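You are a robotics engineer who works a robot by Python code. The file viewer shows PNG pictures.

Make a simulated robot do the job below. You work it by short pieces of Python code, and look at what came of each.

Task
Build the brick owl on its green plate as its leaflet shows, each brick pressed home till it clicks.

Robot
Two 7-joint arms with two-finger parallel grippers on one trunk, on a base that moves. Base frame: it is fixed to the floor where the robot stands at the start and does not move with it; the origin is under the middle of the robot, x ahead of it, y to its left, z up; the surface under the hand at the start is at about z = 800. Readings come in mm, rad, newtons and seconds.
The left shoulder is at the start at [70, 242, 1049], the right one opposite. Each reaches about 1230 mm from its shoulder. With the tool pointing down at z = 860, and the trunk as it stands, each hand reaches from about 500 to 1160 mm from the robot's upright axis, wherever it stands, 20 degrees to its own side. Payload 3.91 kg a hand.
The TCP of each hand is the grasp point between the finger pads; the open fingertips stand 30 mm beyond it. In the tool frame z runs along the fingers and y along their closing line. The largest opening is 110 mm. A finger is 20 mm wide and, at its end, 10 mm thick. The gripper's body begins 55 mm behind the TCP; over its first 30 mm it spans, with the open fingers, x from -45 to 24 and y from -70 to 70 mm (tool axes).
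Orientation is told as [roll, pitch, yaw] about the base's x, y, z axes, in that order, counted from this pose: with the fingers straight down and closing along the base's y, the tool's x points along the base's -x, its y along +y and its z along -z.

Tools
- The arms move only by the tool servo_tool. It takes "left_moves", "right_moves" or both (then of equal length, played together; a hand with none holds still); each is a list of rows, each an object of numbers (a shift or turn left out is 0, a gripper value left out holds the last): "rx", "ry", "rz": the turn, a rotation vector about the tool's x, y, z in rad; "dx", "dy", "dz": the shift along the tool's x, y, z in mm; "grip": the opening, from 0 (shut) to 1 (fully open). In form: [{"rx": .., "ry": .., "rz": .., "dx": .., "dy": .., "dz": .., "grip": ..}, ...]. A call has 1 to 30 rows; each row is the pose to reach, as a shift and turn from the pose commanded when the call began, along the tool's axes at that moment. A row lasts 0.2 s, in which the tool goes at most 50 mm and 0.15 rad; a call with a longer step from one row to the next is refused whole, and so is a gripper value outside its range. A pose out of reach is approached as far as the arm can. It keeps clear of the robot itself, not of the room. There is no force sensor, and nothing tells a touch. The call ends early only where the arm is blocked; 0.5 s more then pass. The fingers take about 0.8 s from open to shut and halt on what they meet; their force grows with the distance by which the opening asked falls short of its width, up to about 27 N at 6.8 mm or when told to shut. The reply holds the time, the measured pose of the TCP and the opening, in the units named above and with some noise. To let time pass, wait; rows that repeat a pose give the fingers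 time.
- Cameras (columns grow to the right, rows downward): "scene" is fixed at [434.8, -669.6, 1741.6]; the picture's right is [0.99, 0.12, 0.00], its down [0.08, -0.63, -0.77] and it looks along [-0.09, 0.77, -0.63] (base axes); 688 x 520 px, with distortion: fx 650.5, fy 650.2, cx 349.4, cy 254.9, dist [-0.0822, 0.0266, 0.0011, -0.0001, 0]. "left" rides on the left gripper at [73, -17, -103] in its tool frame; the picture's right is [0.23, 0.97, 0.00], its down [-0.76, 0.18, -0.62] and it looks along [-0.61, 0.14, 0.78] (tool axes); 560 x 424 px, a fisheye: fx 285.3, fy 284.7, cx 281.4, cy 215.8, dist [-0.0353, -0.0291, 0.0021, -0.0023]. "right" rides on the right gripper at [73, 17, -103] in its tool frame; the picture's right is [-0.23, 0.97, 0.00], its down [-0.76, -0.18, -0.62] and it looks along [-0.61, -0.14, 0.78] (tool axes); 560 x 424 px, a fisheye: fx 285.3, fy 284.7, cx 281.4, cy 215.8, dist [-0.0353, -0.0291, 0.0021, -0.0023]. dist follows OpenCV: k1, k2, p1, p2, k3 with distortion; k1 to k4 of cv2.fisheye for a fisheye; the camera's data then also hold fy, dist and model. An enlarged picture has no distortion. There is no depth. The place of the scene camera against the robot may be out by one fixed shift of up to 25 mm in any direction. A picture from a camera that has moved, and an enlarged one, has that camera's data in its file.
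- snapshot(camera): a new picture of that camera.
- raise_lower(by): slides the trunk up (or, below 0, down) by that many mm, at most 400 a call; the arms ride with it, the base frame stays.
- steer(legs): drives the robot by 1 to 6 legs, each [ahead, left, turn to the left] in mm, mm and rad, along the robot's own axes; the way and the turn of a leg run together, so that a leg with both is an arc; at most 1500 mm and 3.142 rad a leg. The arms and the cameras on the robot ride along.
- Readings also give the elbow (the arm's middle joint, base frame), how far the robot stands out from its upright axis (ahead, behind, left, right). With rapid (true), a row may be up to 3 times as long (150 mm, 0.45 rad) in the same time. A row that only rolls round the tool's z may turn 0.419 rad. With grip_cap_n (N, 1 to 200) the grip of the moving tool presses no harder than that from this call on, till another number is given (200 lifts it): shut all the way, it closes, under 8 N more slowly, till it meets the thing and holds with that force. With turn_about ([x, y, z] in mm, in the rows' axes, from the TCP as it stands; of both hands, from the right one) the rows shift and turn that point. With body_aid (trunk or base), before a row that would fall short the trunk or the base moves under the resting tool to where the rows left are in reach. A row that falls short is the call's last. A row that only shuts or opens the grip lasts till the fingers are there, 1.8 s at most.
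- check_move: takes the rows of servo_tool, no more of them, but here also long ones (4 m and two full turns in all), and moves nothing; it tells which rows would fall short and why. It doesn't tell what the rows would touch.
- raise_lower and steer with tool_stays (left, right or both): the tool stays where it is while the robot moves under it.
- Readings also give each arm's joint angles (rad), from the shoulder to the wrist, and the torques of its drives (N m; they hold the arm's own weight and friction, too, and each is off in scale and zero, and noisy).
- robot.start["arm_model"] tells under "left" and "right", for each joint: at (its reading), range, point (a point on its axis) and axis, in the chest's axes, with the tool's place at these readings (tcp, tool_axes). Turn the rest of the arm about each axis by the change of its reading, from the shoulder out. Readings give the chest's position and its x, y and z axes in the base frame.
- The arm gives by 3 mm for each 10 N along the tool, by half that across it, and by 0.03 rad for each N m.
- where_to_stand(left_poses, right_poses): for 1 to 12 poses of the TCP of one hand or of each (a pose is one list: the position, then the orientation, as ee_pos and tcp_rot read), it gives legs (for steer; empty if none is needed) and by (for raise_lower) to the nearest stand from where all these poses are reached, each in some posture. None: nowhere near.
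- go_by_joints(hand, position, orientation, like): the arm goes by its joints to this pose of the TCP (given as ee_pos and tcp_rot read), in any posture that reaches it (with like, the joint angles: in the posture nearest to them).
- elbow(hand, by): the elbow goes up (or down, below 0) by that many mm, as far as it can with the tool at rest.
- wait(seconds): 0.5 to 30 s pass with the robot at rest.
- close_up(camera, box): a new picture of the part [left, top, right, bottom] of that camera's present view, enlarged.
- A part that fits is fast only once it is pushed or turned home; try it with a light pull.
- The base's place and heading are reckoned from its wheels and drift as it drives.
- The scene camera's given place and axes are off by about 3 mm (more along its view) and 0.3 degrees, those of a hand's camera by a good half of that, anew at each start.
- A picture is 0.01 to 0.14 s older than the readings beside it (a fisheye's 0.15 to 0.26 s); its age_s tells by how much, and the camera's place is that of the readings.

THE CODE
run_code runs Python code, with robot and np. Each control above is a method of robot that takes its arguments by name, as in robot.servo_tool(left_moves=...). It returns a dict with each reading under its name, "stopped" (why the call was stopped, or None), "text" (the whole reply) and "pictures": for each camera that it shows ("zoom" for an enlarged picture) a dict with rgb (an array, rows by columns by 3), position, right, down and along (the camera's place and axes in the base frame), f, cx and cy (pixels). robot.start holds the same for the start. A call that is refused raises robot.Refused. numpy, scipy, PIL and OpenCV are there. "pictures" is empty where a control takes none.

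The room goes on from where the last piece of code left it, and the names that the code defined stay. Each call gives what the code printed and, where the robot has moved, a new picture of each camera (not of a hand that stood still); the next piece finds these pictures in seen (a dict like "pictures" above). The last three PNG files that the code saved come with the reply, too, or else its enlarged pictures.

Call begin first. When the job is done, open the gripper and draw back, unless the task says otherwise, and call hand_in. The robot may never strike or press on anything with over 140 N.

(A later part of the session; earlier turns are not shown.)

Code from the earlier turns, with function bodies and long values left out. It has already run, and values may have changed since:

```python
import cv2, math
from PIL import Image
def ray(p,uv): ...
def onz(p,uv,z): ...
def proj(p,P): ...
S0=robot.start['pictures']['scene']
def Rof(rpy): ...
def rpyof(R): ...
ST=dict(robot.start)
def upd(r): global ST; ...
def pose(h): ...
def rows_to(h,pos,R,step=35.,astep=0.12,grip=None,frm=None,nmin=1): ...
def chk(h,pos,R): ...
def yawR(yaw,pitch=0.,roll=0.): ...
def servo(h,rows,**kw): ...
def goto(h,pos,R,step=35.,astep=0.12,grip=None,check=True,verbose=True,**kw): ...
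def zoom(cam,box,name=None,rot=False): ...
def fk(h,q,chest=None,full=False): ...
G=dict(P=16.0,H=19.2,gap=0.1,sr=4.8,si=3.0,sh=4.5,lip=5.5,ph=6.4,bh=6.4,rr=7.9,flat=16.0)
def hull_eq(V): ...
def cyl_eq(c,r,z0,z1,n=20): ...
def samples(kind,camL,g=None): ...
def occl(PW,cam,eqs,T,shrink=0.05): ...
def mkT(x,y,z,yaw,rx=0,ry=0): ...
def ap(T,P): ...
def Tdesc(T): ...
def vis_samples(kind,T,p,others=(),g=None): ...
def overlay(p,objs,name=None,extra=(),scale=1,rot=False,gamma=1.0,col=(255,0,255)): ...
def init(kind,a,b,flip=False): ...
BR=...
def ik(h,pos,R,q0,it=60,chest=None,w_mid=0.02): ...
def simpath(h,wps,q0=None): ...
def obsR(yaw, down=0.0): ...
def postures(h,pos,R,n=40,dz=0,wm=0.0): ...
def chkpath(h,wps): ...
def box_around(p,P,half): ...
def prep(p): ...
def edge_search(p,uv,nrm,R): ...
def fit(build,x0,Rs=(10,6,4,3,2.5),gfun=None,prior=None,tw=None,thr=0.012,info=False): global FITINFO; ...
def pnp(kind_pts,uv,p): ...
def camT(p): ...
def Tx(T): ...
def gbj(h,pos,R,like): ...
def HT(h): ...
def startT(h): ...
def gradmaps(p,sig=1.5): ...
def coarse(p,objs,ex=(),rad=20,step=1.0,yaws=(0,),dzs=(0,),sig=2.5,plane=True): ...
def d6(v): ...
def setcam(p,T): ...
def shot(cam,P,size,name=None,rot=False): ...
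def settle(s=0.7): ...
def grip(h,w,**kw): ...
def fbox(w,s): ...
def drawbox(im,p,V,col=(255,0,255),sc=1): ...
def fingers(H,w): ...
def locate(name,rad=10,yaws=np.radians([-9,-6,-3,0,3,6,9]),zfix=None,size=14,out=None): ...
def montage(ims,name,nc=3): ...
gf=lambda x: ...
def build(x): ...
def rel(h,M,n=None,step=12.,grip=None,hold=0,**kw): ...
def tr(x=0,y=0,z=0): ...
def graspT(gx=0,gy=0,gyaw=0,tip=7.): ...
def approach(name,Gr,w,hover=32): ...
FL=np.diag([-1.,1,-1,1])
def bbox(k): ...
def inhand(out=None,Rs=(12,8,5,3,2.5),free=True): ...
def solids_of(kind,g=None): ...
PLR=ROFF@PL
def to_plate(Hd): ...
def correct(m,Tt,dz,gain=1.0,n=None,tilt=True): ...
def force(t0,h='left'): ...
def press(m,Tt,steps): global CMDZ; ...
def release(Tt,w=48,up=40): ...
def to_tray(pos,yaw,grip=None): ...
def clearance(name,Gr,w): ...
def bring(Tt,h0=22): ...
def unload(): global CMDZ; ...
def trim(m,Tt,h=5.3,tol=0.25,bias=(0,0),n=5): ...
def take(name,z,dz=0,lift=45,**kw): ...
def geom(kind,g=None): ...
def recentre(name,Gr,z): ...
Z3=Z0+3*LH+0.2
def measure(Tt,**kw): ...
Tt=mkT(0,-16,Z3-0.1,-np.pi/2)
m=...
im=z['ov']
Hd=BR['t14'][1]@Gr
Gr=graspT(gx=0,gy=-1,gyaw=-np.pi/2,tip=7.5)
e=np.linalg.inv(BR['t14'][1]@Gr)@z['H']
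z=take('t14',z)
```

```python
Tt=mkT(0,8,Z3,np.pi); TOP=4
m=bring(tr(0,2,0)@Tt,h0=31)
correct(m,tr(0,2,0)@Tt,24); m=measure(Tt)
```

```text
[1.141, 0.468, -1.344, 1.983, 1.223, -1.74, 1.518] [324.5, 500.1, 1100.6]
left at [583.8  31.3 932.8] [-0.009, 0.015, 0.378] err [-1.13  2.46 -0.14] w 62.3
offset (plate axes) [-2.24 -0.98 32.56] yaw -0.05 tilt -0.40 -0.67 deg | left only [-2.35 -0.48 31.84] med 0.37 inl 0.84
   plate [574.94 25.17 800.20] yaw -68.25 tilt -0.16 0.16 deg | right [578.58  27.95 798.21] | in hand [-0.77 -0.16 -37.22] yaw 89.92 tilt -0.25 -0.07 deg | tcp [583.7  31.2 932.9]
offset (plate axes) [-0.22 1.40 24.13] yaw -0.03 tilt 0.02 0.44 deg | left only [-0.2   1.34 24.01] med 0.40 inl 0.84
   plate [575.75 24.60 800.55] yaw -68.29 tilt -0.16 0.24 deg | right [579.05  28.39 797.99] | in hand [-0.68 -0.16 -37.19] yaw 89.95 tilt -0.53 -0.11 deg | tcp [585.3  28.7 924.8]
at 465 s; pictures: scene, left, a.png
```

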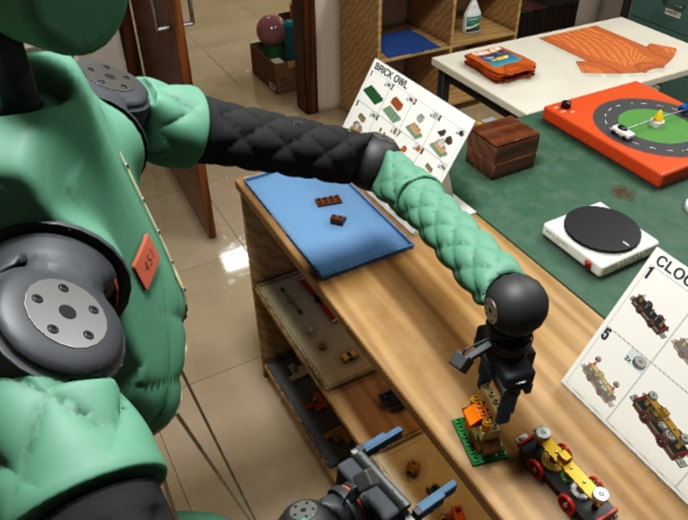

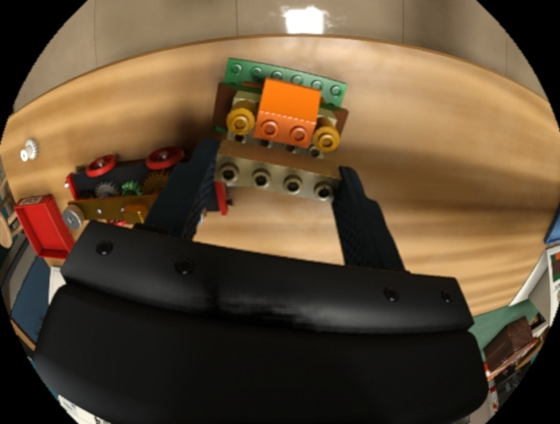

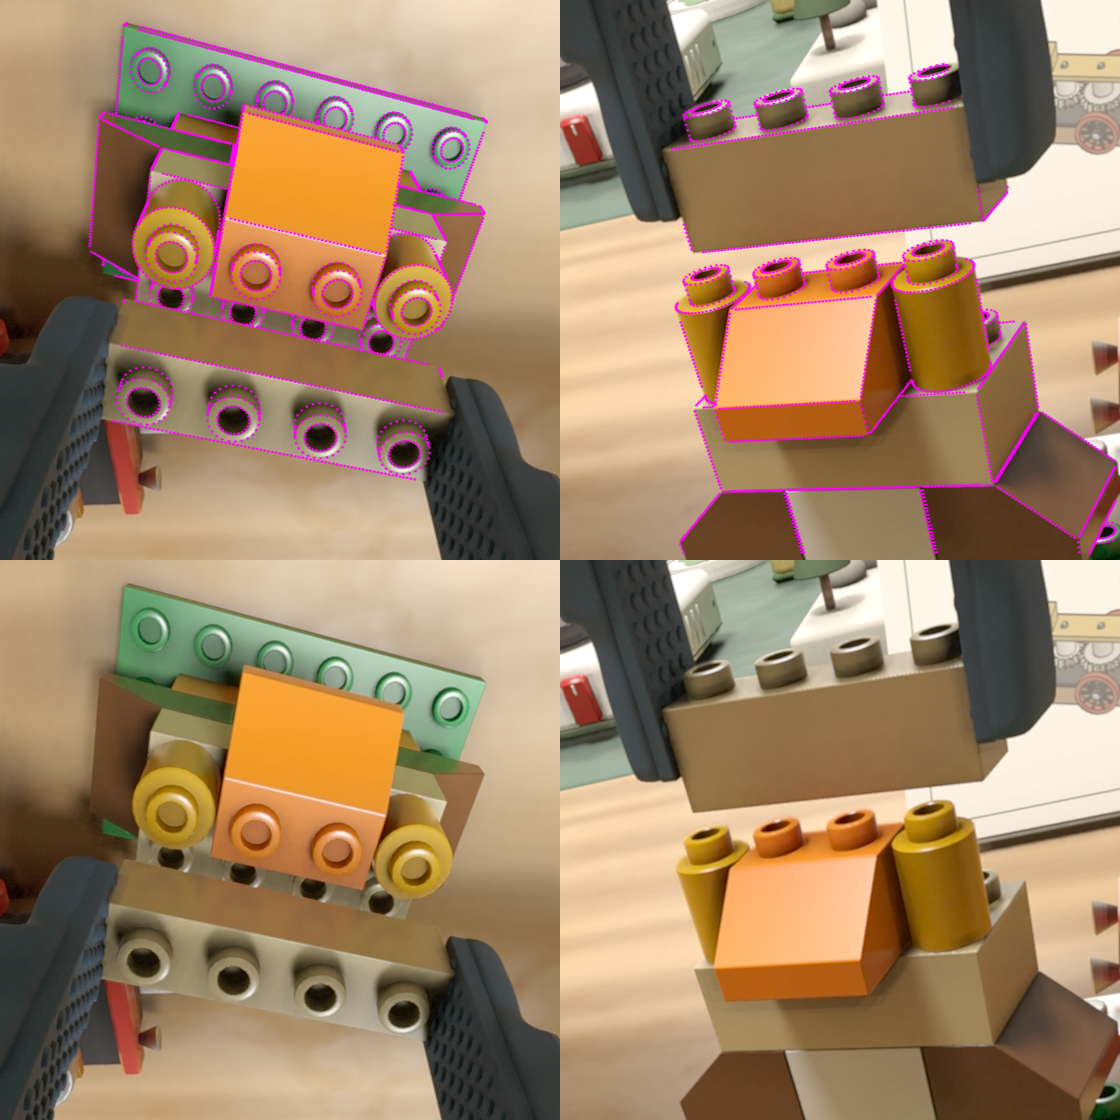

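```python
correct(m,tr(0,2,0)@Tt,9); m=measure(Tt)
correct(m,tr(0,0.4,0)@Tt,6); m=measure(Tt)
m=trim(m,Tt,bias=(0,0.1),tol=0.35,n=6)
CMDZ=m['Ew'][2,3]; TQ0=np.array(ST['left_joint torques'])
if np.abs(m['Ew'][:2,3]).max()<0.5:
    m=press(m,Tt,[3,2.5])
    if m['Ew'][2,3]<3.9: m=press(m,Tt,[3,3])
```

```text
offset (plate axes) [0.06 2.00 9.65] yaw -0.07 tilt 0.40 -0.25 deg | left only [0.05 1.9  9.85] med 0.42 inl 0.83
   plate [576.58 24.75 800.33] yaw -68.27 tilt -0.09 0.25 deg | right [578.91  28.13 798.16] | in hand [-0.57 -0.17 -37.38] yaw 89.90 tilt -0.60 0.03 deg | tcp [586.2  28.9 910.6]
offset (plate axes) [0.24 -0.05 6.23] yaw -0.07 tilt -0.08 -0.09 deg | left only [ 0.3  -0.07  6.25] med 0.41 inl 0.82
   plate [575.15 24.08 800.17] yaw -68.24 tilt -0.16 0.27 deg | right [579.11  28.35 798.09] | in hand [-0.53 -0.12 -37.42] yaw 89.91 tilt -0.67 0.05 deg | tcp [583.4  27.6 907.2]
commanded height 3.2 force [-0.17  0.48 -0.78]
offset (plate axes) [-0.08 0.17 3.44] yaw 0.03 tilt -0.04 -0.11 deg | left only [-0.06  0.14  3.46] med 0.41 inl 0.82
   plate [575.42 23.12 799.76] yaw -68.36 tilt -0.02 0.25 deg | right [578.42  27.59 798.11] | in hand [-0.50 -0.10 -37.45] yaw 89.90 tilt -0.72 0.06 deg | tcp [583.6  27.4 903.1]
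commanded height 0.7 force [ 1.1  -0.23 -6.72]
offset (plate axes) [-0.05 0.16 3.00] yaw -0.01 tilt -0.07 -0.20 deg | left only [-0.07  0.18  2.97] med 0.42 inl 0.82
   plate [575.18 23.48 800.50] yaw -68.36 tilt -0.03 0.22 deg | right [578.4   27.74 798.15] | in hand [-0.51 -0.13 -37.42] yaw 89.88 tilt -0.71 0.10 deg | tcp [583.   28.1 904.1]
commanded height -2.3 force [  1.24  -0.57 -11.77]
offset (plate axes) [-0.04 0.15 2.60] yaw -0.01 tilt -0.09 -0.19 deg | left only [-0.04  0.19  2.54] med 0.43 inl 0.83
   plate [574.72 24.14 801.06] yaw -68.40 tilt -0.16 0.25 deg | right [578.32  27.56 798.2 ] | in hand [-0.54 -0.13 -37.39] yaw 89.87 tilt -0.68 0.08 deg | tcp [583.   28.1 903.7]
commanded height -5.3 force [  1.5   -1.16 -14.7 ]
offset (plate axes) [-0.04 0.09 -0.05] yaw -0.02 tilt -0.15 -0.17 deg | left only [-0.04  0.17 -0.13] med 0.43 inl 0.83
   plate [575.49 24.51 800.77] yaw -68.42 tilt -0.16 0.29 deg | right [578.48  27.34 798.19] | in hand [-0.60 -0.13 -37.35] yaw 89.86 tilt -0.59 0.09 deg | tcp [584.2  28.3 901.4]
at 473 s; pictures: scene, left, a.png
```

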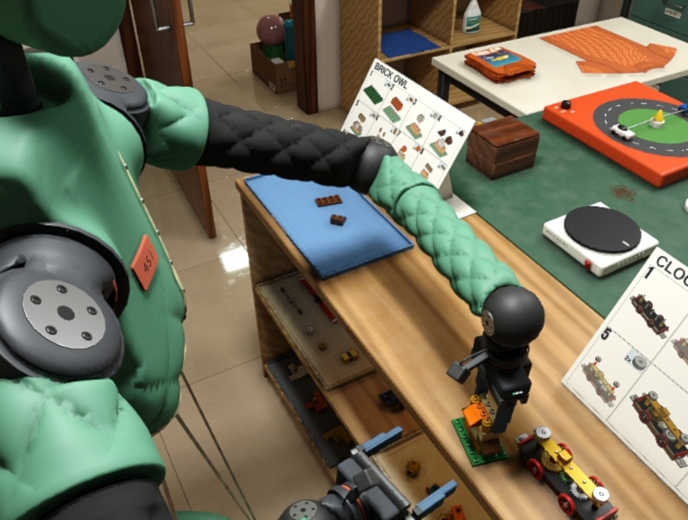

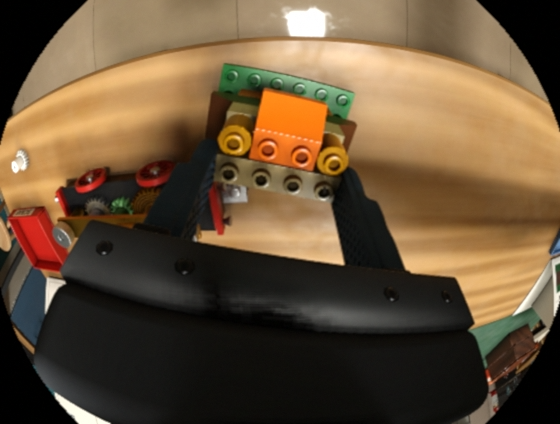

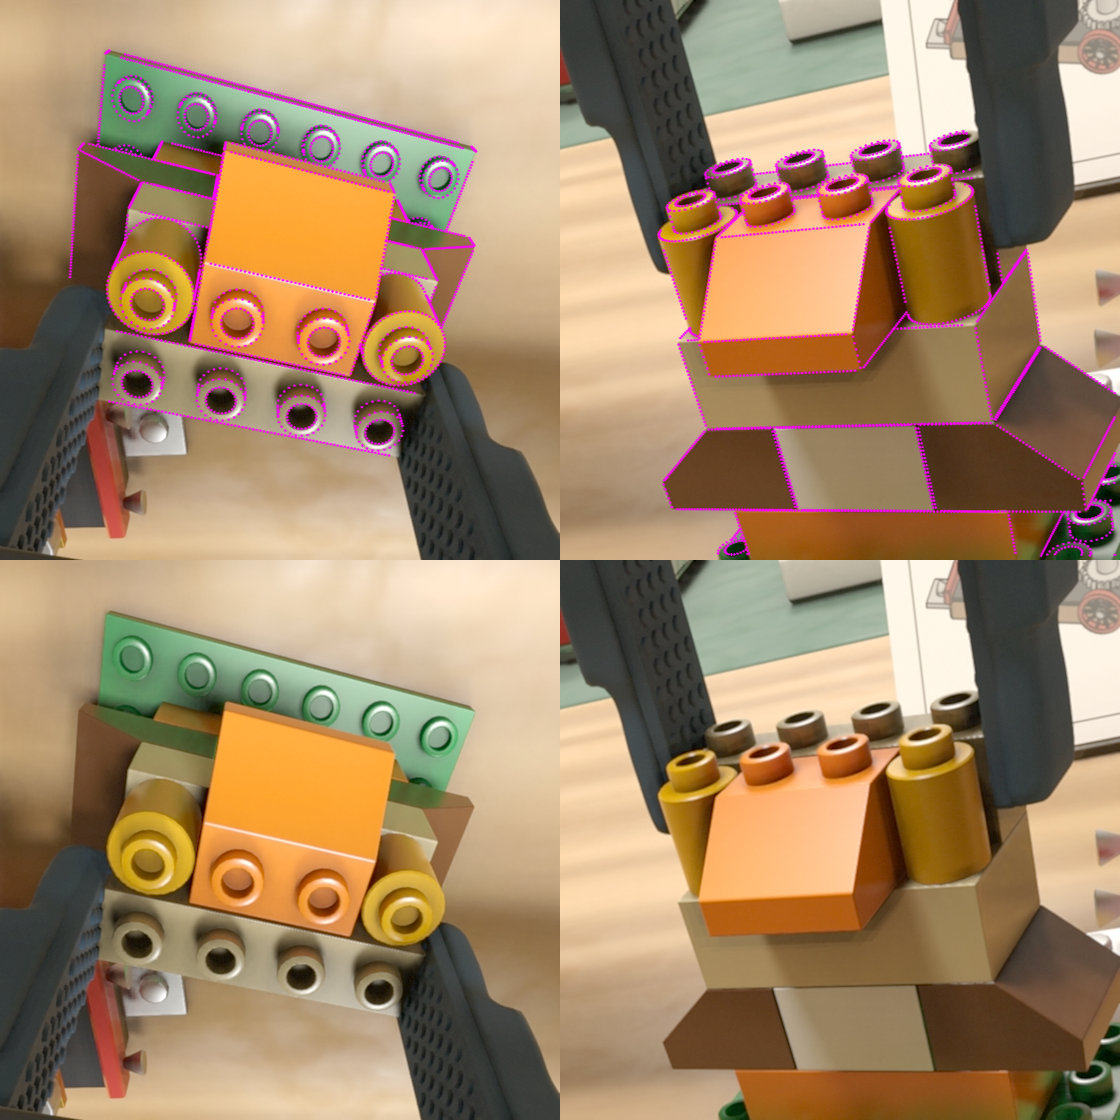

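```python
m=press(m,Tt,[2.5])
unload(); release(Tt,w=76)
zz=shot('right',ap(PLR,[[0,0,60]]),55,'b.png')
G['ph']=6.15
Gr=graspT(gx=0,gy=0,gyaw=0,tip=9.0)
Hd=BR['pl'][1]@Gr; print(np.degrees(rpyof(Hd[:3,:3])))
to_tray([Hd[0,3],Hd[1,3],930],rpyof(Hd[:3,:3])[2],grip=40/110)
goto('left',Hd[:3,3]+[0,0,35],Hd[:3,:3]); settle()
z=locate('pl',rad=4,yaws=np.radians([-2,0,2]))
x=fit(lambda x:[(z,[('p2x4',mkT(*x[1:]))],[fingers(z['H'],40)])],np.r_[6.15,Tx(BR['pl'][1])[:4]],Rs=(4,2.5),gfun=lambda x:dict(G,ph=x[0]),info=True); print(x)
z=approach('pl',Gr,28.5,hover=25)
```

```text
commanded height -7.8 force [  2.16  -1.1  -19.8 ]
offset (plate axes) [-0.02 0.07 -0.04] yaw -0.03 tilt -0.20 -0.17 deg | left only [-0.05  0.1  -0.07] med 0.42 inl 0.82
   plate [575.58 24.46 800.75] yaw -68.42 tilt -0.17 0.28 deg | right [578.42  27.47 798.17] | in hand [-0.61 -0.16 -37.36] yaw 89.86 tilt -0.53 0.10 deg | tcp [584.3  28.3 901.4]
unloaded [-1.31 -0.03 -1.  ]
[ 0.    0.   24.41]
left at [217.3 698.2 929.3] [0.001, 0.003, 0.427] err [ 0.37  0.09 -0.7 ] w 40.9
[0.852, 1.723, -1.297, 2.014, 1.466, -1.131, 0.457] [-239.4, 672.3, 1340.0]
left at [216.9 698.5 877.3] [-0.004, -0.003, 0.427] err [-0.03  0.39 -0.29] w 40.9
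pl [215.47 697.26 803.16] yaw 24.41 tilt 0.00 0.00 deg med 0.43 inl 0.84 f 1023.7
n 920 med 0.44 px inl 0.83
[  6.27 215.5  697.27 802.99   0.43]
left at [214.7 696.3 868.1] [0.003, -0.002, 0.426] err [-0.77 -0.96  0.6 ] w 28.1
pl [216.02 697.89 803.61] yaw 24.51 tilt 0.00 0.00 deg med 0.43 inl 0.84 f 1009.0
pl [216.46 698.30 803.55] yaw 24.49 tilt 0.00 0.00 deg med 0.43 inl 0.81 f 956.0
pl [217.13 697.77 804.57] yaw 24.43 tilt 0.00 0.00 deg med 0.45 inl 0.80 f 903.2
tool in brick frame [-0.11 0.06 39.00] yaw -0.05 tilt -0.44 0.11 deg reading [216.5 698.1 842.9]
at 493 s; pictures: scene, left, b.png, a.png
```

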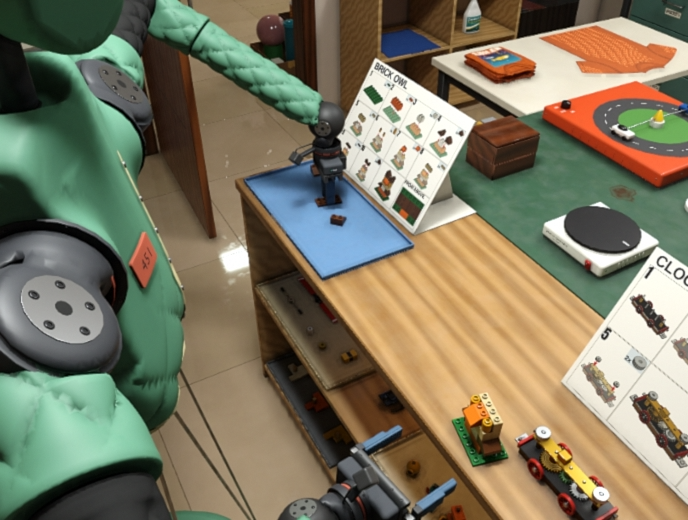

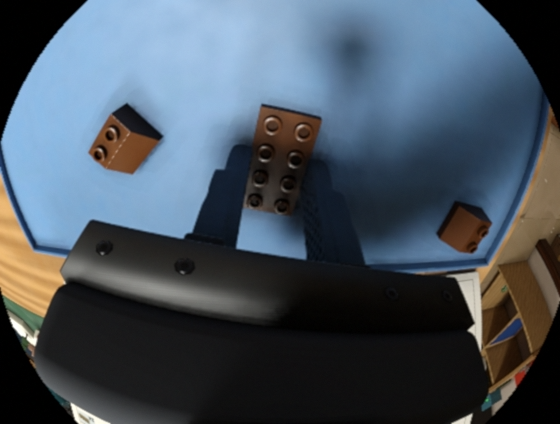

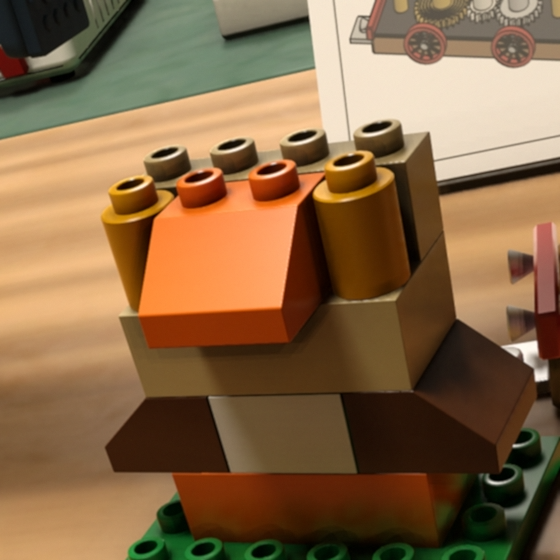

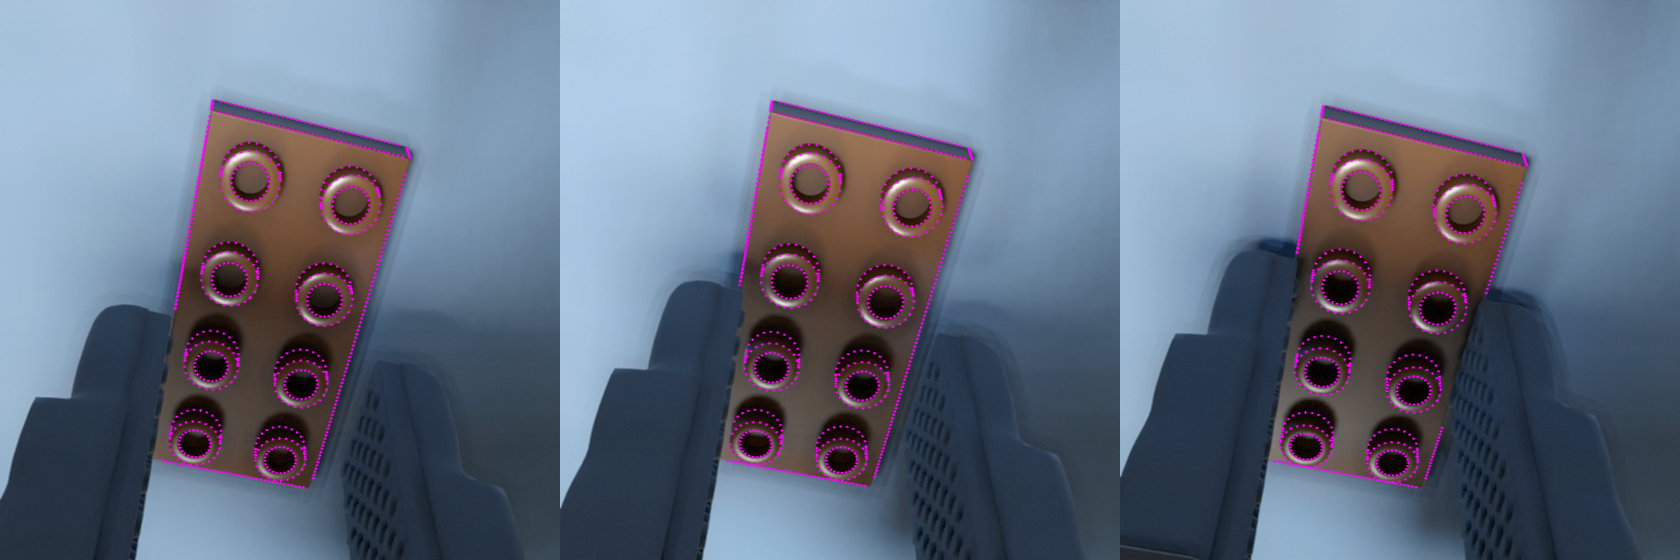

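```python
G['ph']=6.25; TQ0=np.array(ST['left_joint torques'])
for dz in(1.5,1.2):
    rel('left',tr(0,0,dz)); settle()
    z=locate('pl',rad=2,yaws=(0,))
    print('tool in brick frame',Tdesc(np.linalg.inv(BR['pl'][1])@z['H']@FL),force(TQ0),ST['left_grip_width'])
z=take('pl',z,lift=10)
```

```text
pl [216.36 697.54 803.68] yaw 24.44 tilt 0.00 0.00 deg med 0.44 inl 0.81 f 902.5
tool in brick frame [-0.06 0.04 37.92] yaw -0.05 tilt -0.45 0.09 deg [ 0.86  0.28 -0.86] 28.1
pl [216.61 696.75 803.26] yaw 24.37 tilt 0.00 0.00 deg med 0.42 inl 0.82 f 893.2
tool in brick frame [0.31 -0.14 37.33] yaw -0.08 tilt -0.34 0.04 deg [-1.26 -0.02 -2.91] 28.1
closed 24.5
in hand [-0.34 -0.21 -37.14] yaw 0.16 tilt -0.68 0.04 deg med 0.43 inl 0.79 w 24.5
at 498 s; pictures: scene, left, c.png
```

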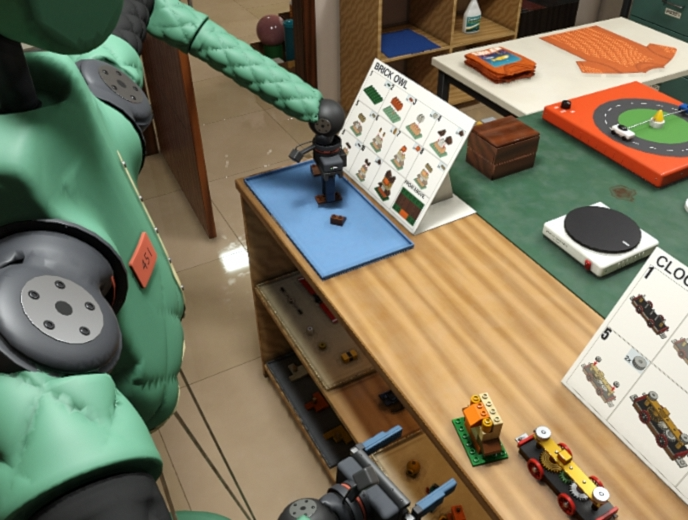

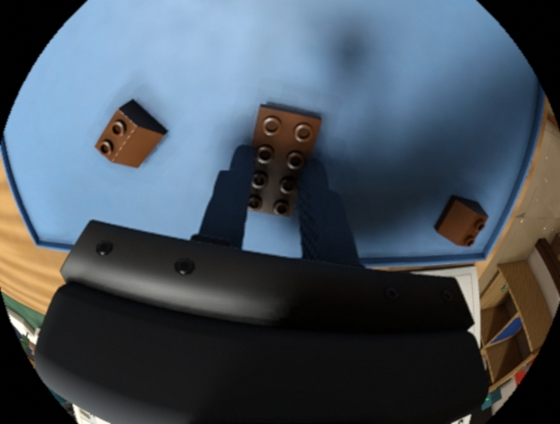

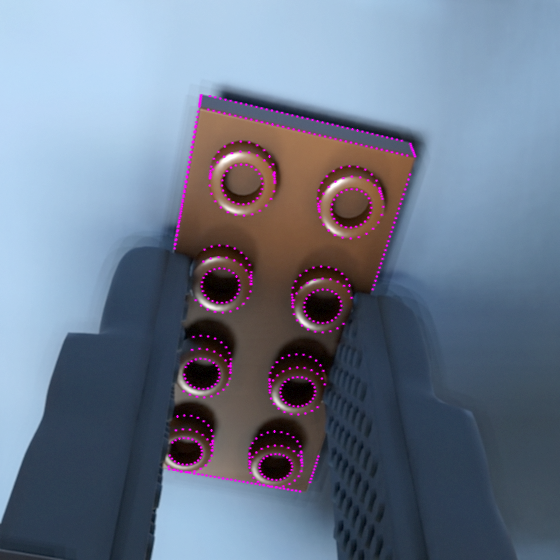

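```python
rel('left',tr(0,0,-40),step=10)
Z4=Z3+19.15
Tt=mkT(0,0,Z4,0); TOP=5
m=bring(Tt,h0=20)
correct(m,Tt,8); m=measure(Tt)
m=trim(m,Tt,tol=0.3,n=6)
```

```text
[1.176, 0.476, -1.391, 2.007, 1.234, -1.71, -0.031] [327.3, 505.9, 1116.7]
left at [574.4  24.5 942. ] [0.014, 0.005, -1.193] err [-1.72  0.89  1.32] w 24.5
offset (plate axes) [-0.77 -1.87 21.79] yaw 0.28 tilt 0.02 0.29 deg | left only [-0.56 -1.75 21.43] med 0.47 inl 0.77
   plate [576.13 24.90 800.02] yaw -68.51 tilt -0.18 0.20 deg | right [577.46  28.58 797.89] | in hand [-0.36 -0.31 -37.25] yaw 0.17 tilt -0.93 0.10 deg | tcp [574.6  24.4 942.1]
offset (plate axes) [-0.42 0.32 8.05] yaw -0.21 tilt -0.13 -0.17 deg | left only [-0.19  0.32  7.48] med 0.47 inl 0.80
   plate [575.85 24.81 799.33] yaw -68.56 tilt -0.13 0.30 deg | right [577.72  28.82 797.84] | in hand [-0.38 -0.28 -37.23] yaw 0.16 tilt -0.87 0.08 deg | tcp [576.6  25.3 927.4]
offset (plate axes) [0.30 0.31 6.57] yaw -0.20 tilt -0.12 -0.17 deg | left only [0.51 0.37 6.04] med 0.44 inl 0.80
offset (plate axes) [-0.50 -0.35 5.49] yaw 0.35 tilt -0.20 -0.11 deg | left only [-0.38 -0.31  5.08] med 0.47 inl 0.78
offset (plate axes) [0.22 -0.32 5.12] yaw -0.14 tilt -0.23 -0.04 deg | left only [ 0.38 -0.33  4.63] med 0.44 inl 0.80
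offset (plate axes) [0.21 -0.33 5.07] yaw -0.12 tilt -0.24 -0.02 deg | left only [ 0.34 -0.21  4.8 ] med 0.46 inl 0.79
offset (plate axes) [-0.37 0.28 5.21] yaw 0.31 tilt -0.30 0.03 deg | left only [-0.11  0.29  4.52] med 0.44 inl 0.81
offset (plate axes) [0.31 0.29 5.69] yaw -0.14 tilt -0.30 0.07 deg | left only [0.53 0.34 5.09] med 0.47 inl 0.80
at 517 s; pictures: scene, left, a.png
```

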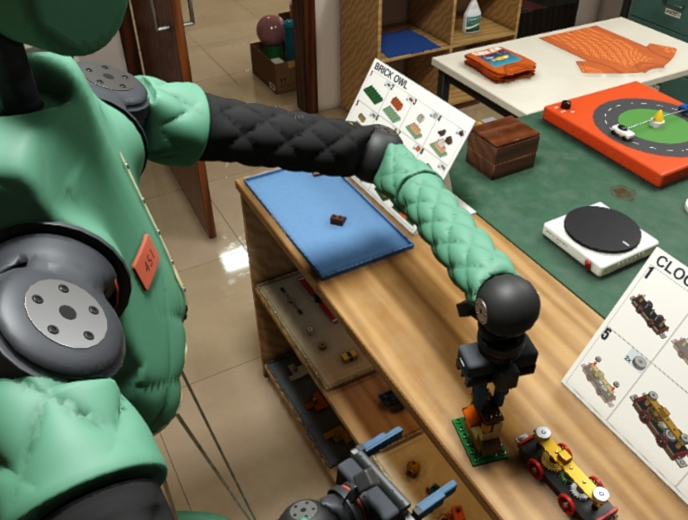

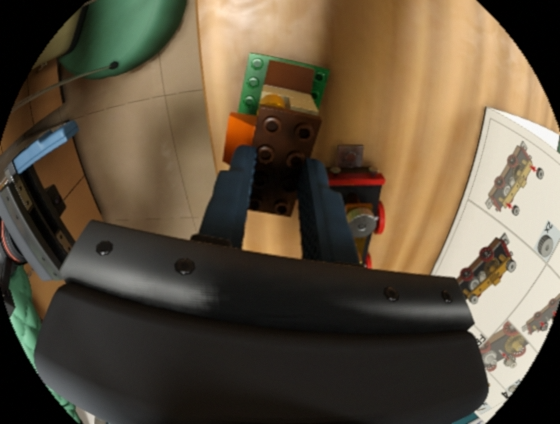

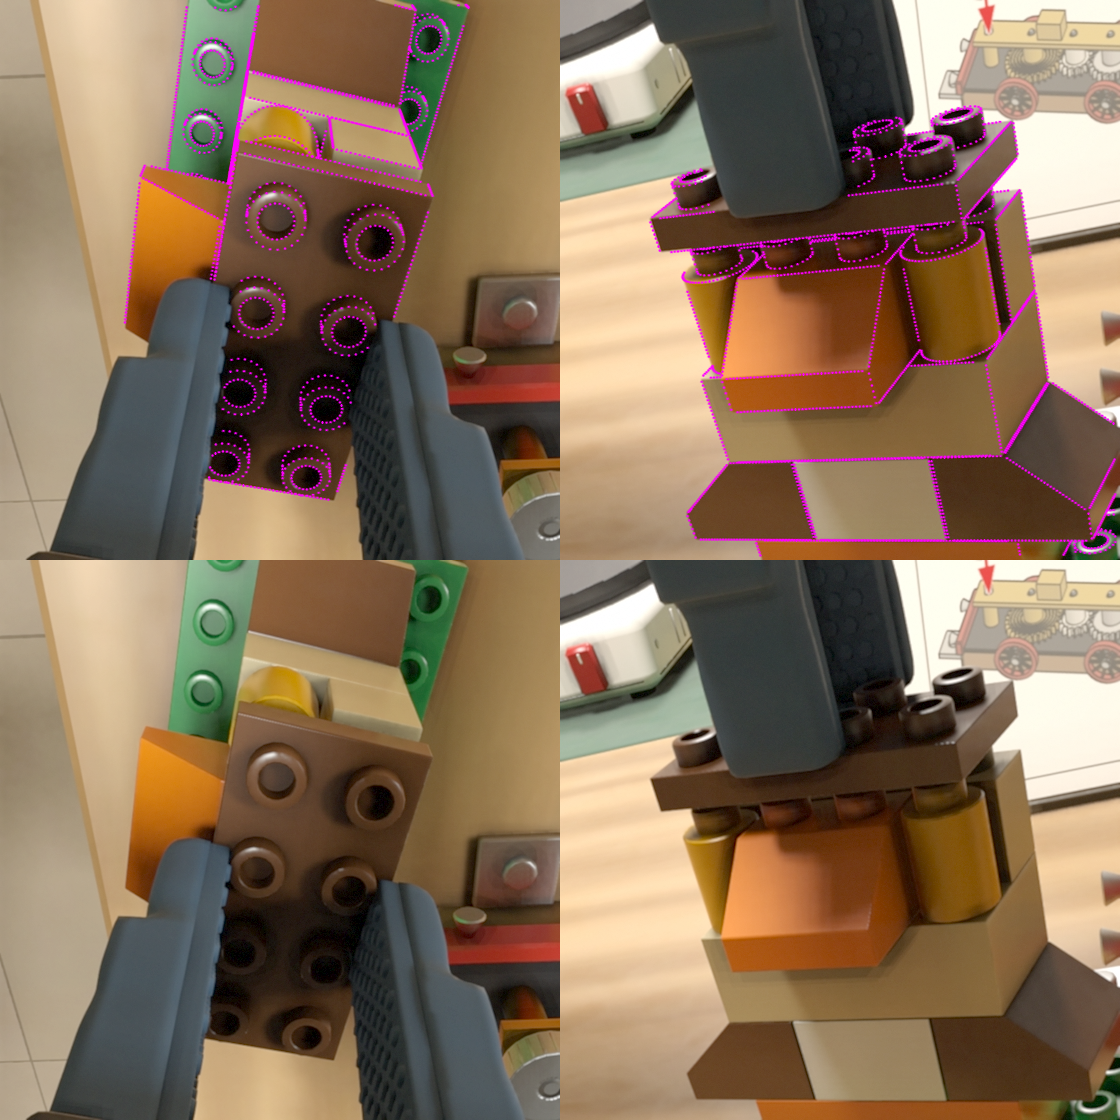

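```python
CMDZ=m['Ew'][2,3]; TQ0=np.array(ST['left_joint torques'])
m=press(m,Tt,[2.5,2.5])
if m['Ew'][2,3]<3.9 and np.abs(m['Ew'][:2,3]).max()<0.4: m=press(m,Tt,[3.5,3.5,3.5])
```

```text
commanded height 3.2 force [ 0.44  0.18 -2.67]
offset (plate axes) [-0.10 0.51 3.97] yaw -0.32 tilt -0.38 0.14 deg | left only [-0.02  0.52  3.8 ] med 0.45 inl 0.81
   plate [575.67 24.98 800.06] yaw -68.43 tilt -0.08 0.18 deg | right [577.56  28.39 797.87] | in hand [-0.37 -0.29 -37.23] yaw 0.15 tilt -0.82 0.10 deg | tcp [575.6  25.5 923. ]
commanded height 0.7 force [ 0.75 -0.13 -9.94]
offset (plate axes) [-0.11 0.42 3.88] yaw -0.40 tilt -0.44 0.31 deg | left only [0.03 0.44 3.51] med 0.45 inl 0.81
   plate [575.31 24.55 799.38] yaw -68.33 tilt -0.16 0.17 deg | right [577.72  28.45 797.82] | in hand [-0.37 -0.29 -37.24] yaw 0.15 tilt -0.81 0.12 deg | tcp [575.6  25.2 922.9]
at 520 s; pictures: scene, a.png
```

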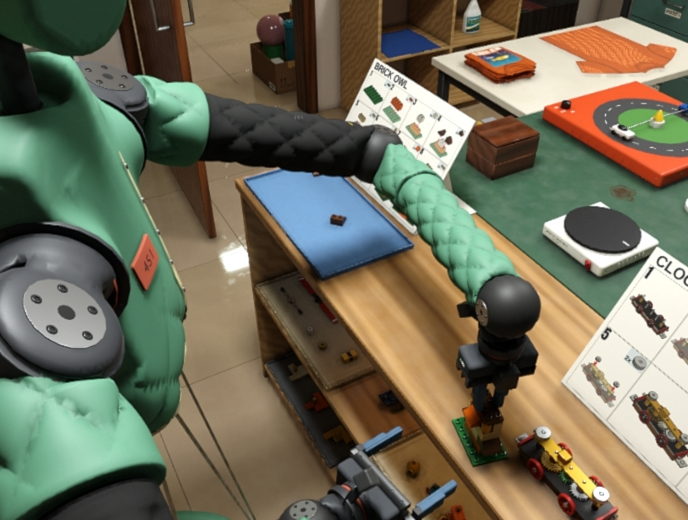

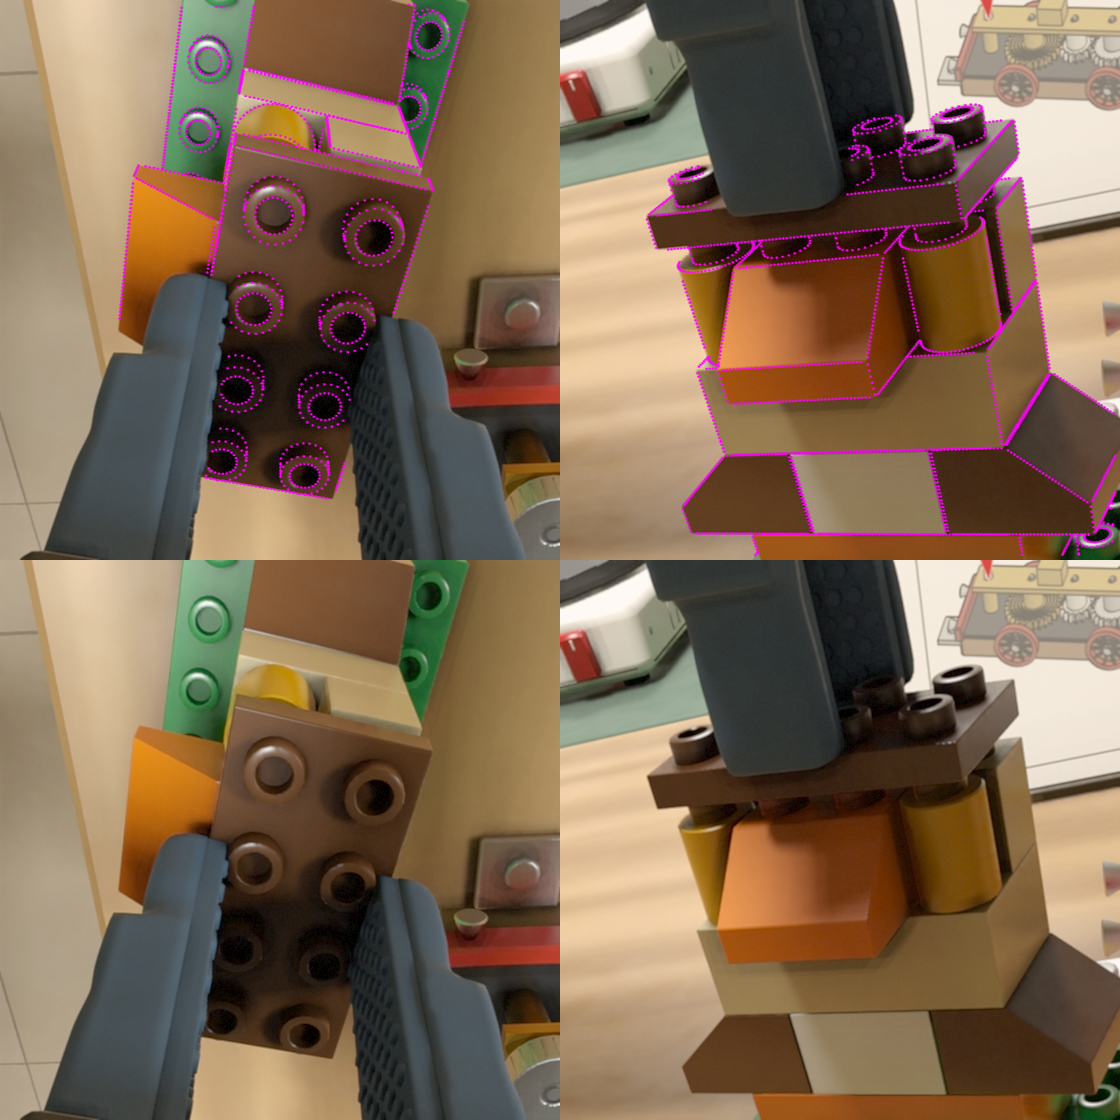

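```python
m=press(m,Tt,[-4.3])
def seat(m,Tt,tries=5,h=5.0):
    global CMDZ,TQ0
    for i in range(tries):
        m=trim(m,Tt,h=h,tol=0.3,n=3)
        CMDZ=m['Ew'][2,3]; TQ0=np.array(ST['left_joint torques'])
        m=press(m,Tt,[CMDZ-2.2])
        if np.abs(m['Ew'][:2,3]).max()<0.3 and m['Ew'][2,3]<3.8: return m,True
        m=press(m,Tt,[-2.8])
    return m,False
m,ok=seat(m,Tt,tries=3); print(ok)
```

```text
commanded height 5.0 force [ 0.5  -0.03  1.86]
offset (plate axes) [-0.10 0.14 3.57] yaw 0.24 tilt -0.26 0.17 deg | left only [0.07 0.18 3.04] med 0.46 inl 0.80
   plate [576.05 25.01 800.82] yaw -69.02 tilt -0.12 0.16 deg | right [578.38  28.97 798.23] | in hand [-0.39 -0.26 -37.13] yaw 0.17 tilt -0.75 0.14 deg | tcp [575.9  25.1 923.3]
commanded height 2.2 force [-0.64  0.46 -1.13]
offset (plate axes) [-0.10 0.14 3.55] yaw 0.19 tilt -0.21 0.15 deg | left only [0.08 0.2  3.11] med 0.45 inl 0.80
   plate [575.27 25.66 799.50] yaw -68.96 tilt -0.09 0.25 deg | right [578.12  28.71 797.89] | in hand [-0.41 -0.24 -37.13] yaw 0.13 tilt -0.74 0.14 deg | tcp [575.7  25.3 922.6]
True
at 522 s; pictures: scene, a.png
```

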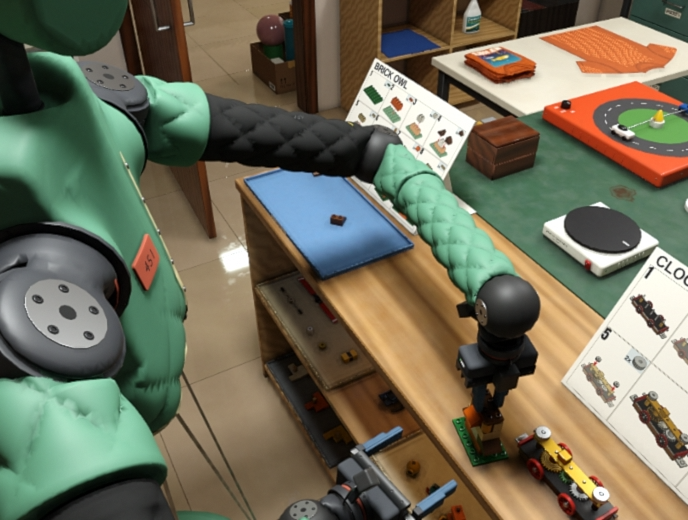

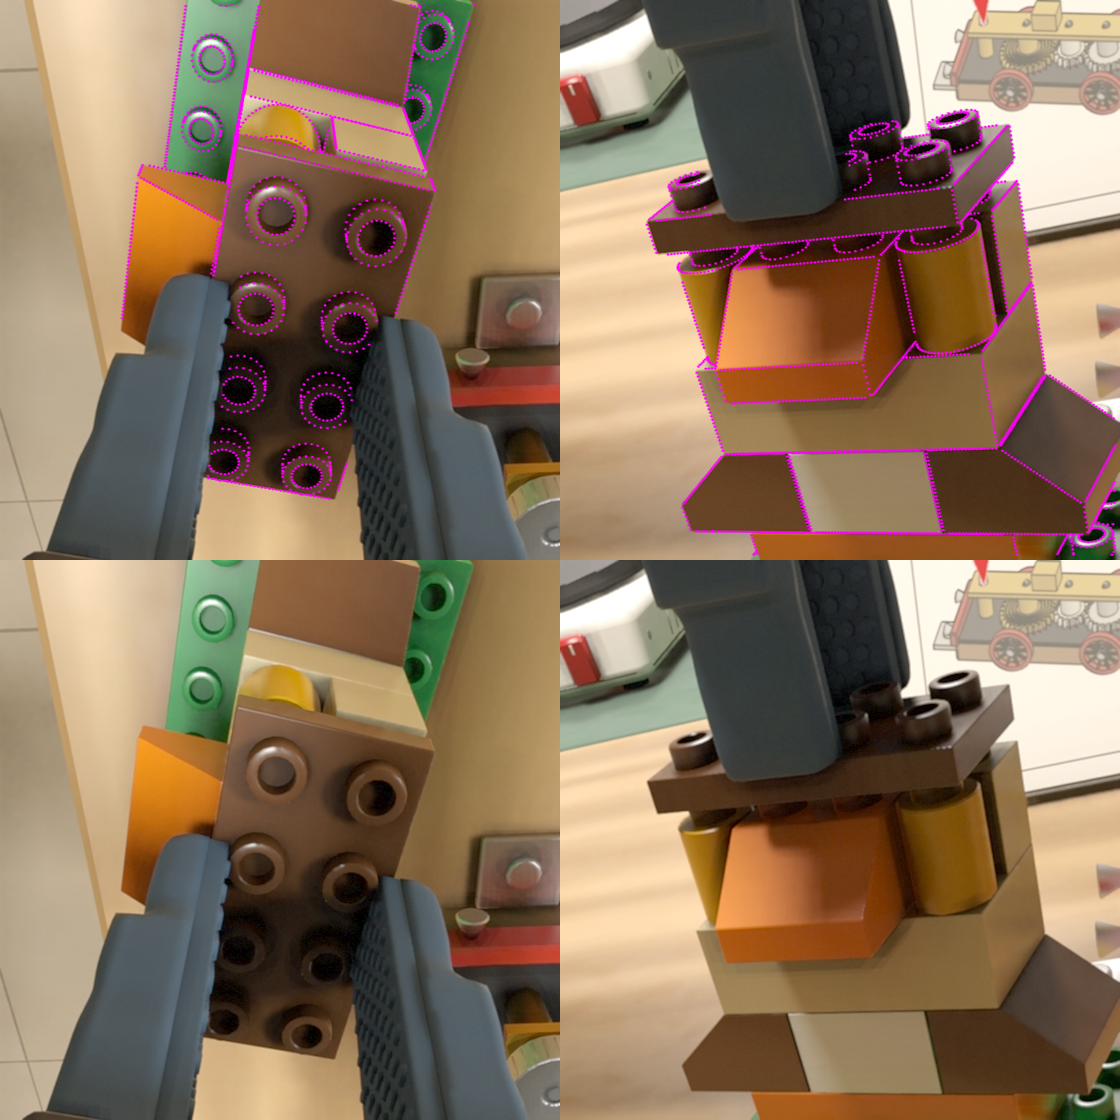

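```python
CMDZ+=1.0
m=press(m,Tt,[3.5,3.5,3,3])
```

```text
commanded height -0.3 force [  0.68  -2.29 -10.43]
offset (plate axes) [-0.08 0.12 3.26] yaw 0.25 tilt -0.10 0.22 deg | left only [0.08 0.31 2.91] med 0.45 inl 0.81
   plate [575.90 24.71 799.52] yaw -69.01 tilt -0.17 0.24 deg | right [578.05  28.36 797.85] | in hand [-0.36 -0.30 -37.30] yaw 0.13 tilt -0.73 0.14 deg | tcp [577.1  23.7 922.8]
commanded height -3.8 force [  1.4   -3.77 -19.01]
offset (plate axes) [-0.07 0.10 2.93] yaw 0.26 tilt -0.01 0.18 deg | left only [0.15 0.23 2.3 ] med 0.46 inl 0.80
   plate [576.71 24.63 799.86] yaw -69.02 tilt -0.26 0.24 deg | right [577.99  28.08 797.84] | in hand [-0.37 -0.27 -37.23] yaw 0.15 tilt -0.68 0.13 deg | tcp [577.1  23.6 922.4]
commanded height -6.8 force [  1.01  -1.54 -24.17]
offset (plate axes) [-0.06 0.09 2.62] yaw 0.24 tilt 0.33 0.09 deg | left only [0.11 0.2  2.07] med 0.46 inl 0.80
   plate [576.51 25.16 800.03] yaw -69.00 tilt -0.26 0.22 deg | right [578.17  28.54 797.84] | in hand [-0.35 -0.23 -37.16] yaw 0.16 tilt -0.32 0.12 deg | tcp [576.6  24.7 922.4]
commanded height -9.8 force [  2.25  -2.65 -25.99]
offset (plate axes) [-0.07 0.18 0.10] yaw 0.28 tilt 0.23 0.03 deg | left only [ 0.25  0.3  -0.86] med 0.49 inl 0.79
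   plate [576.26 25.47 799.93] yaw -69.02 tilt -0.21 0.32 deg | right [578.41  28.56 797.71] | in hand [-0.40 -0.20 -36.98] yaw 0.22 tilt -0.25 0.16 deg | tcp [576.2  25.5 919.1]
at 528 s; pictures: scene, left, a.png
```

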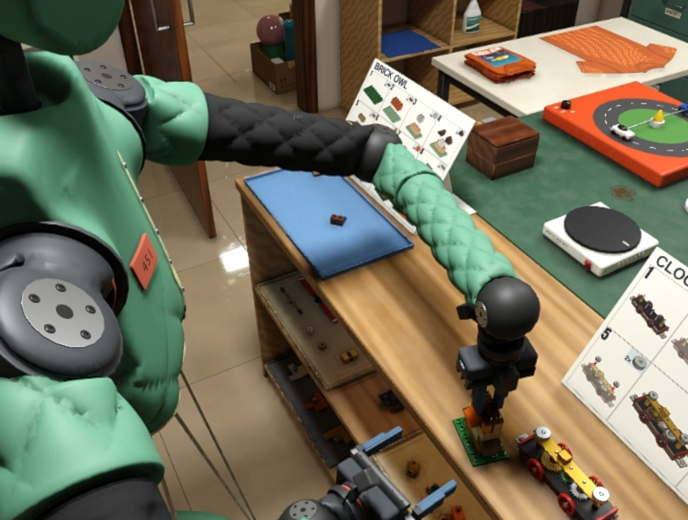

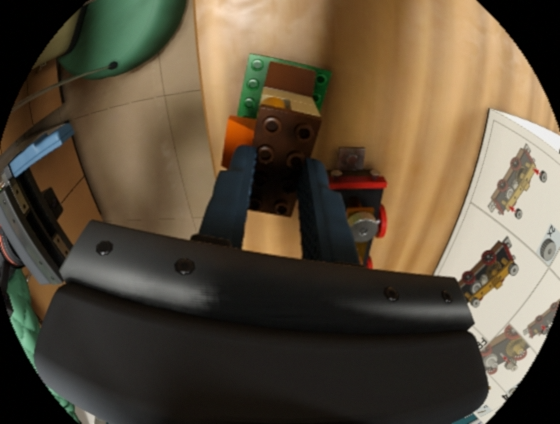

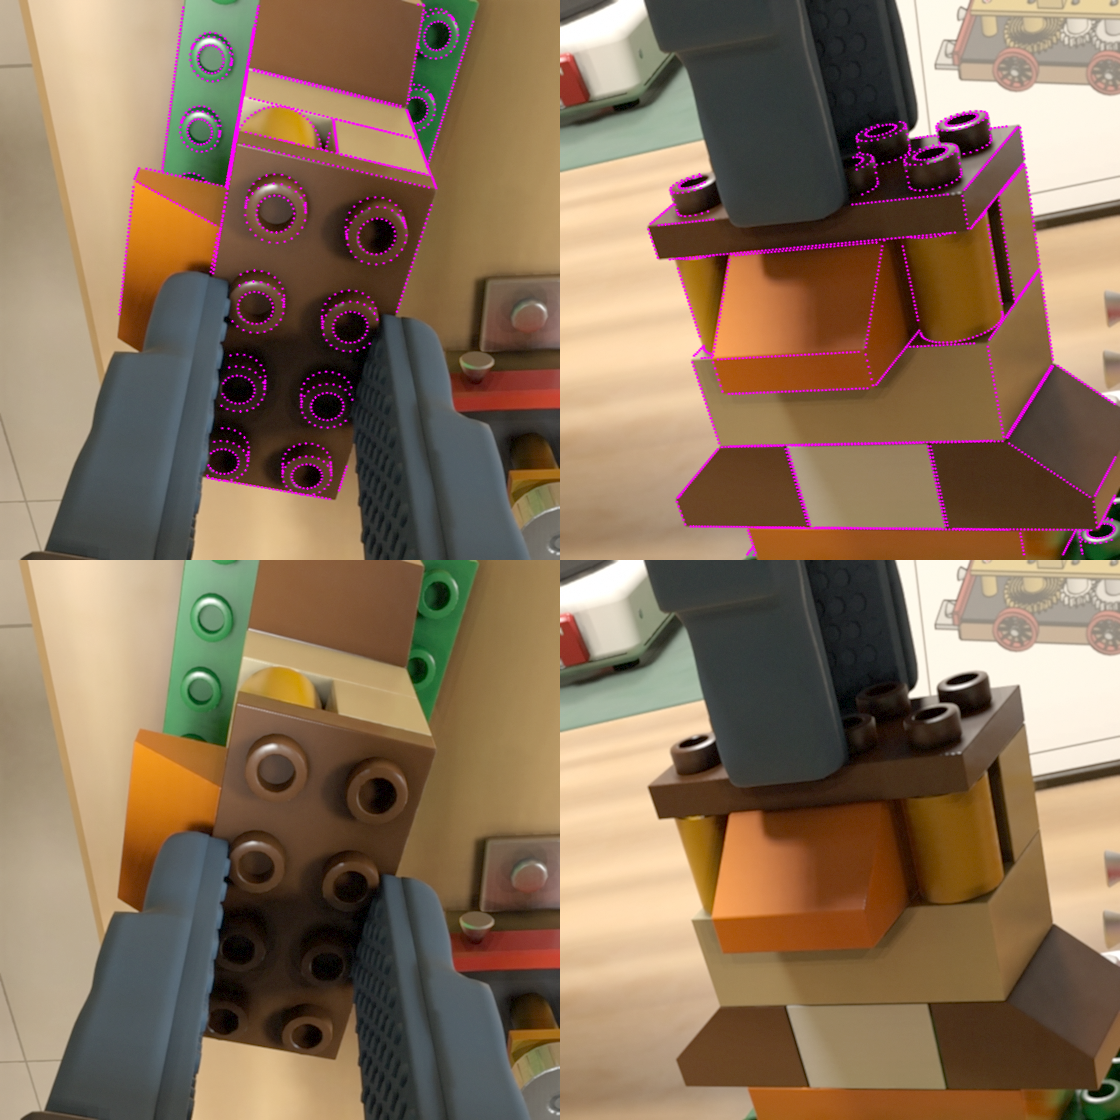

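```python
m=press(m,Tt,[2])
unload(); release(tr(0,0,0.05)@Tt,w=40)
zz=shot('right',ap(PLR,[[0,0,65]]),55,'b.png')
nv=np.array([0.809,0.588,0]); uv_=np.array([-0.588,0.809,0])
o=np.array(S0['position'])+[-1.3,20,-1.9]
for foot,top in(((329,160),(381,58)),((414,235),(475,121))):
    d=ray(S0,[foot])[0]; F=o+d*(801-o[2])/d[2]; d=ray(S0,[top])[0]; Tp=o+d*((F-o)@uv_)/(d@uv_)
    print(F,F@nv,Tp,Tp@nv,'lean',np.degrees(np.arctan2((Tp-F)@nv,Tp[2]-F[2])))
Gr=graspT(gx=-1,gyaw=0,tip=4.5)
clearance('sA',Gr,43)
Hd=BR['sA'][1]@Gr; print('body corner',(ap(Hd,[(x,y,-55) for x in(-45,24) for y in(-70,70)])@nv).max())
to_tray([Hd[0,3]-25,Hd[1,3]-18,930],rpyof(Hd[:3,:3])[2],grip=43/110)
```

```text
commanded height -11.8 force [  3.15  -3.67 -31.4 ]
offset (plate axes) [-0.08 0.17 0.10] yaw 0.33 tilt 0.25 0.01 deg | left only [ 0.13  0.34 -0.46] med 0.49 inl 0.78
   plate [576.38 25.40 799.78] yaw -68.99 tilt -0.21 0.32 deg | right [578.29  28.31 797.69] | in hand [-0.38 -0.23 -37.08] yaw 0.29 tilt -0.22 0.15 deg | tcp [576.3  25.5 919. ]
unloaded [-0.93 -0.2  -2.31]
[190.63 900.77 801.  ] 683.8722476732952 [ 320.5   995.17 1066.4 ] 844.4411584733297 lean 31.17457504933855
[440.12 584.58 801.  ] 699.7952764976684 [ 555.45  668.4  1065.83] 842.3812306845625 lean 28.29826103138917
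sA yaw -63 {'rim': 7.2}
body corner 698.6752866832952
left at [141.5 816.8 929.6] [0.0, 0.002, -1.1] err [-0.19 -0.12 -0.4 ] w 42.7
[0.922, 1.806, -1.407, 1.819, 1.597, -1.075, -1.384] [-277.6, 655.8, 1358.9]
at 544 s; pictures: scene, left, a.png, b.png
```

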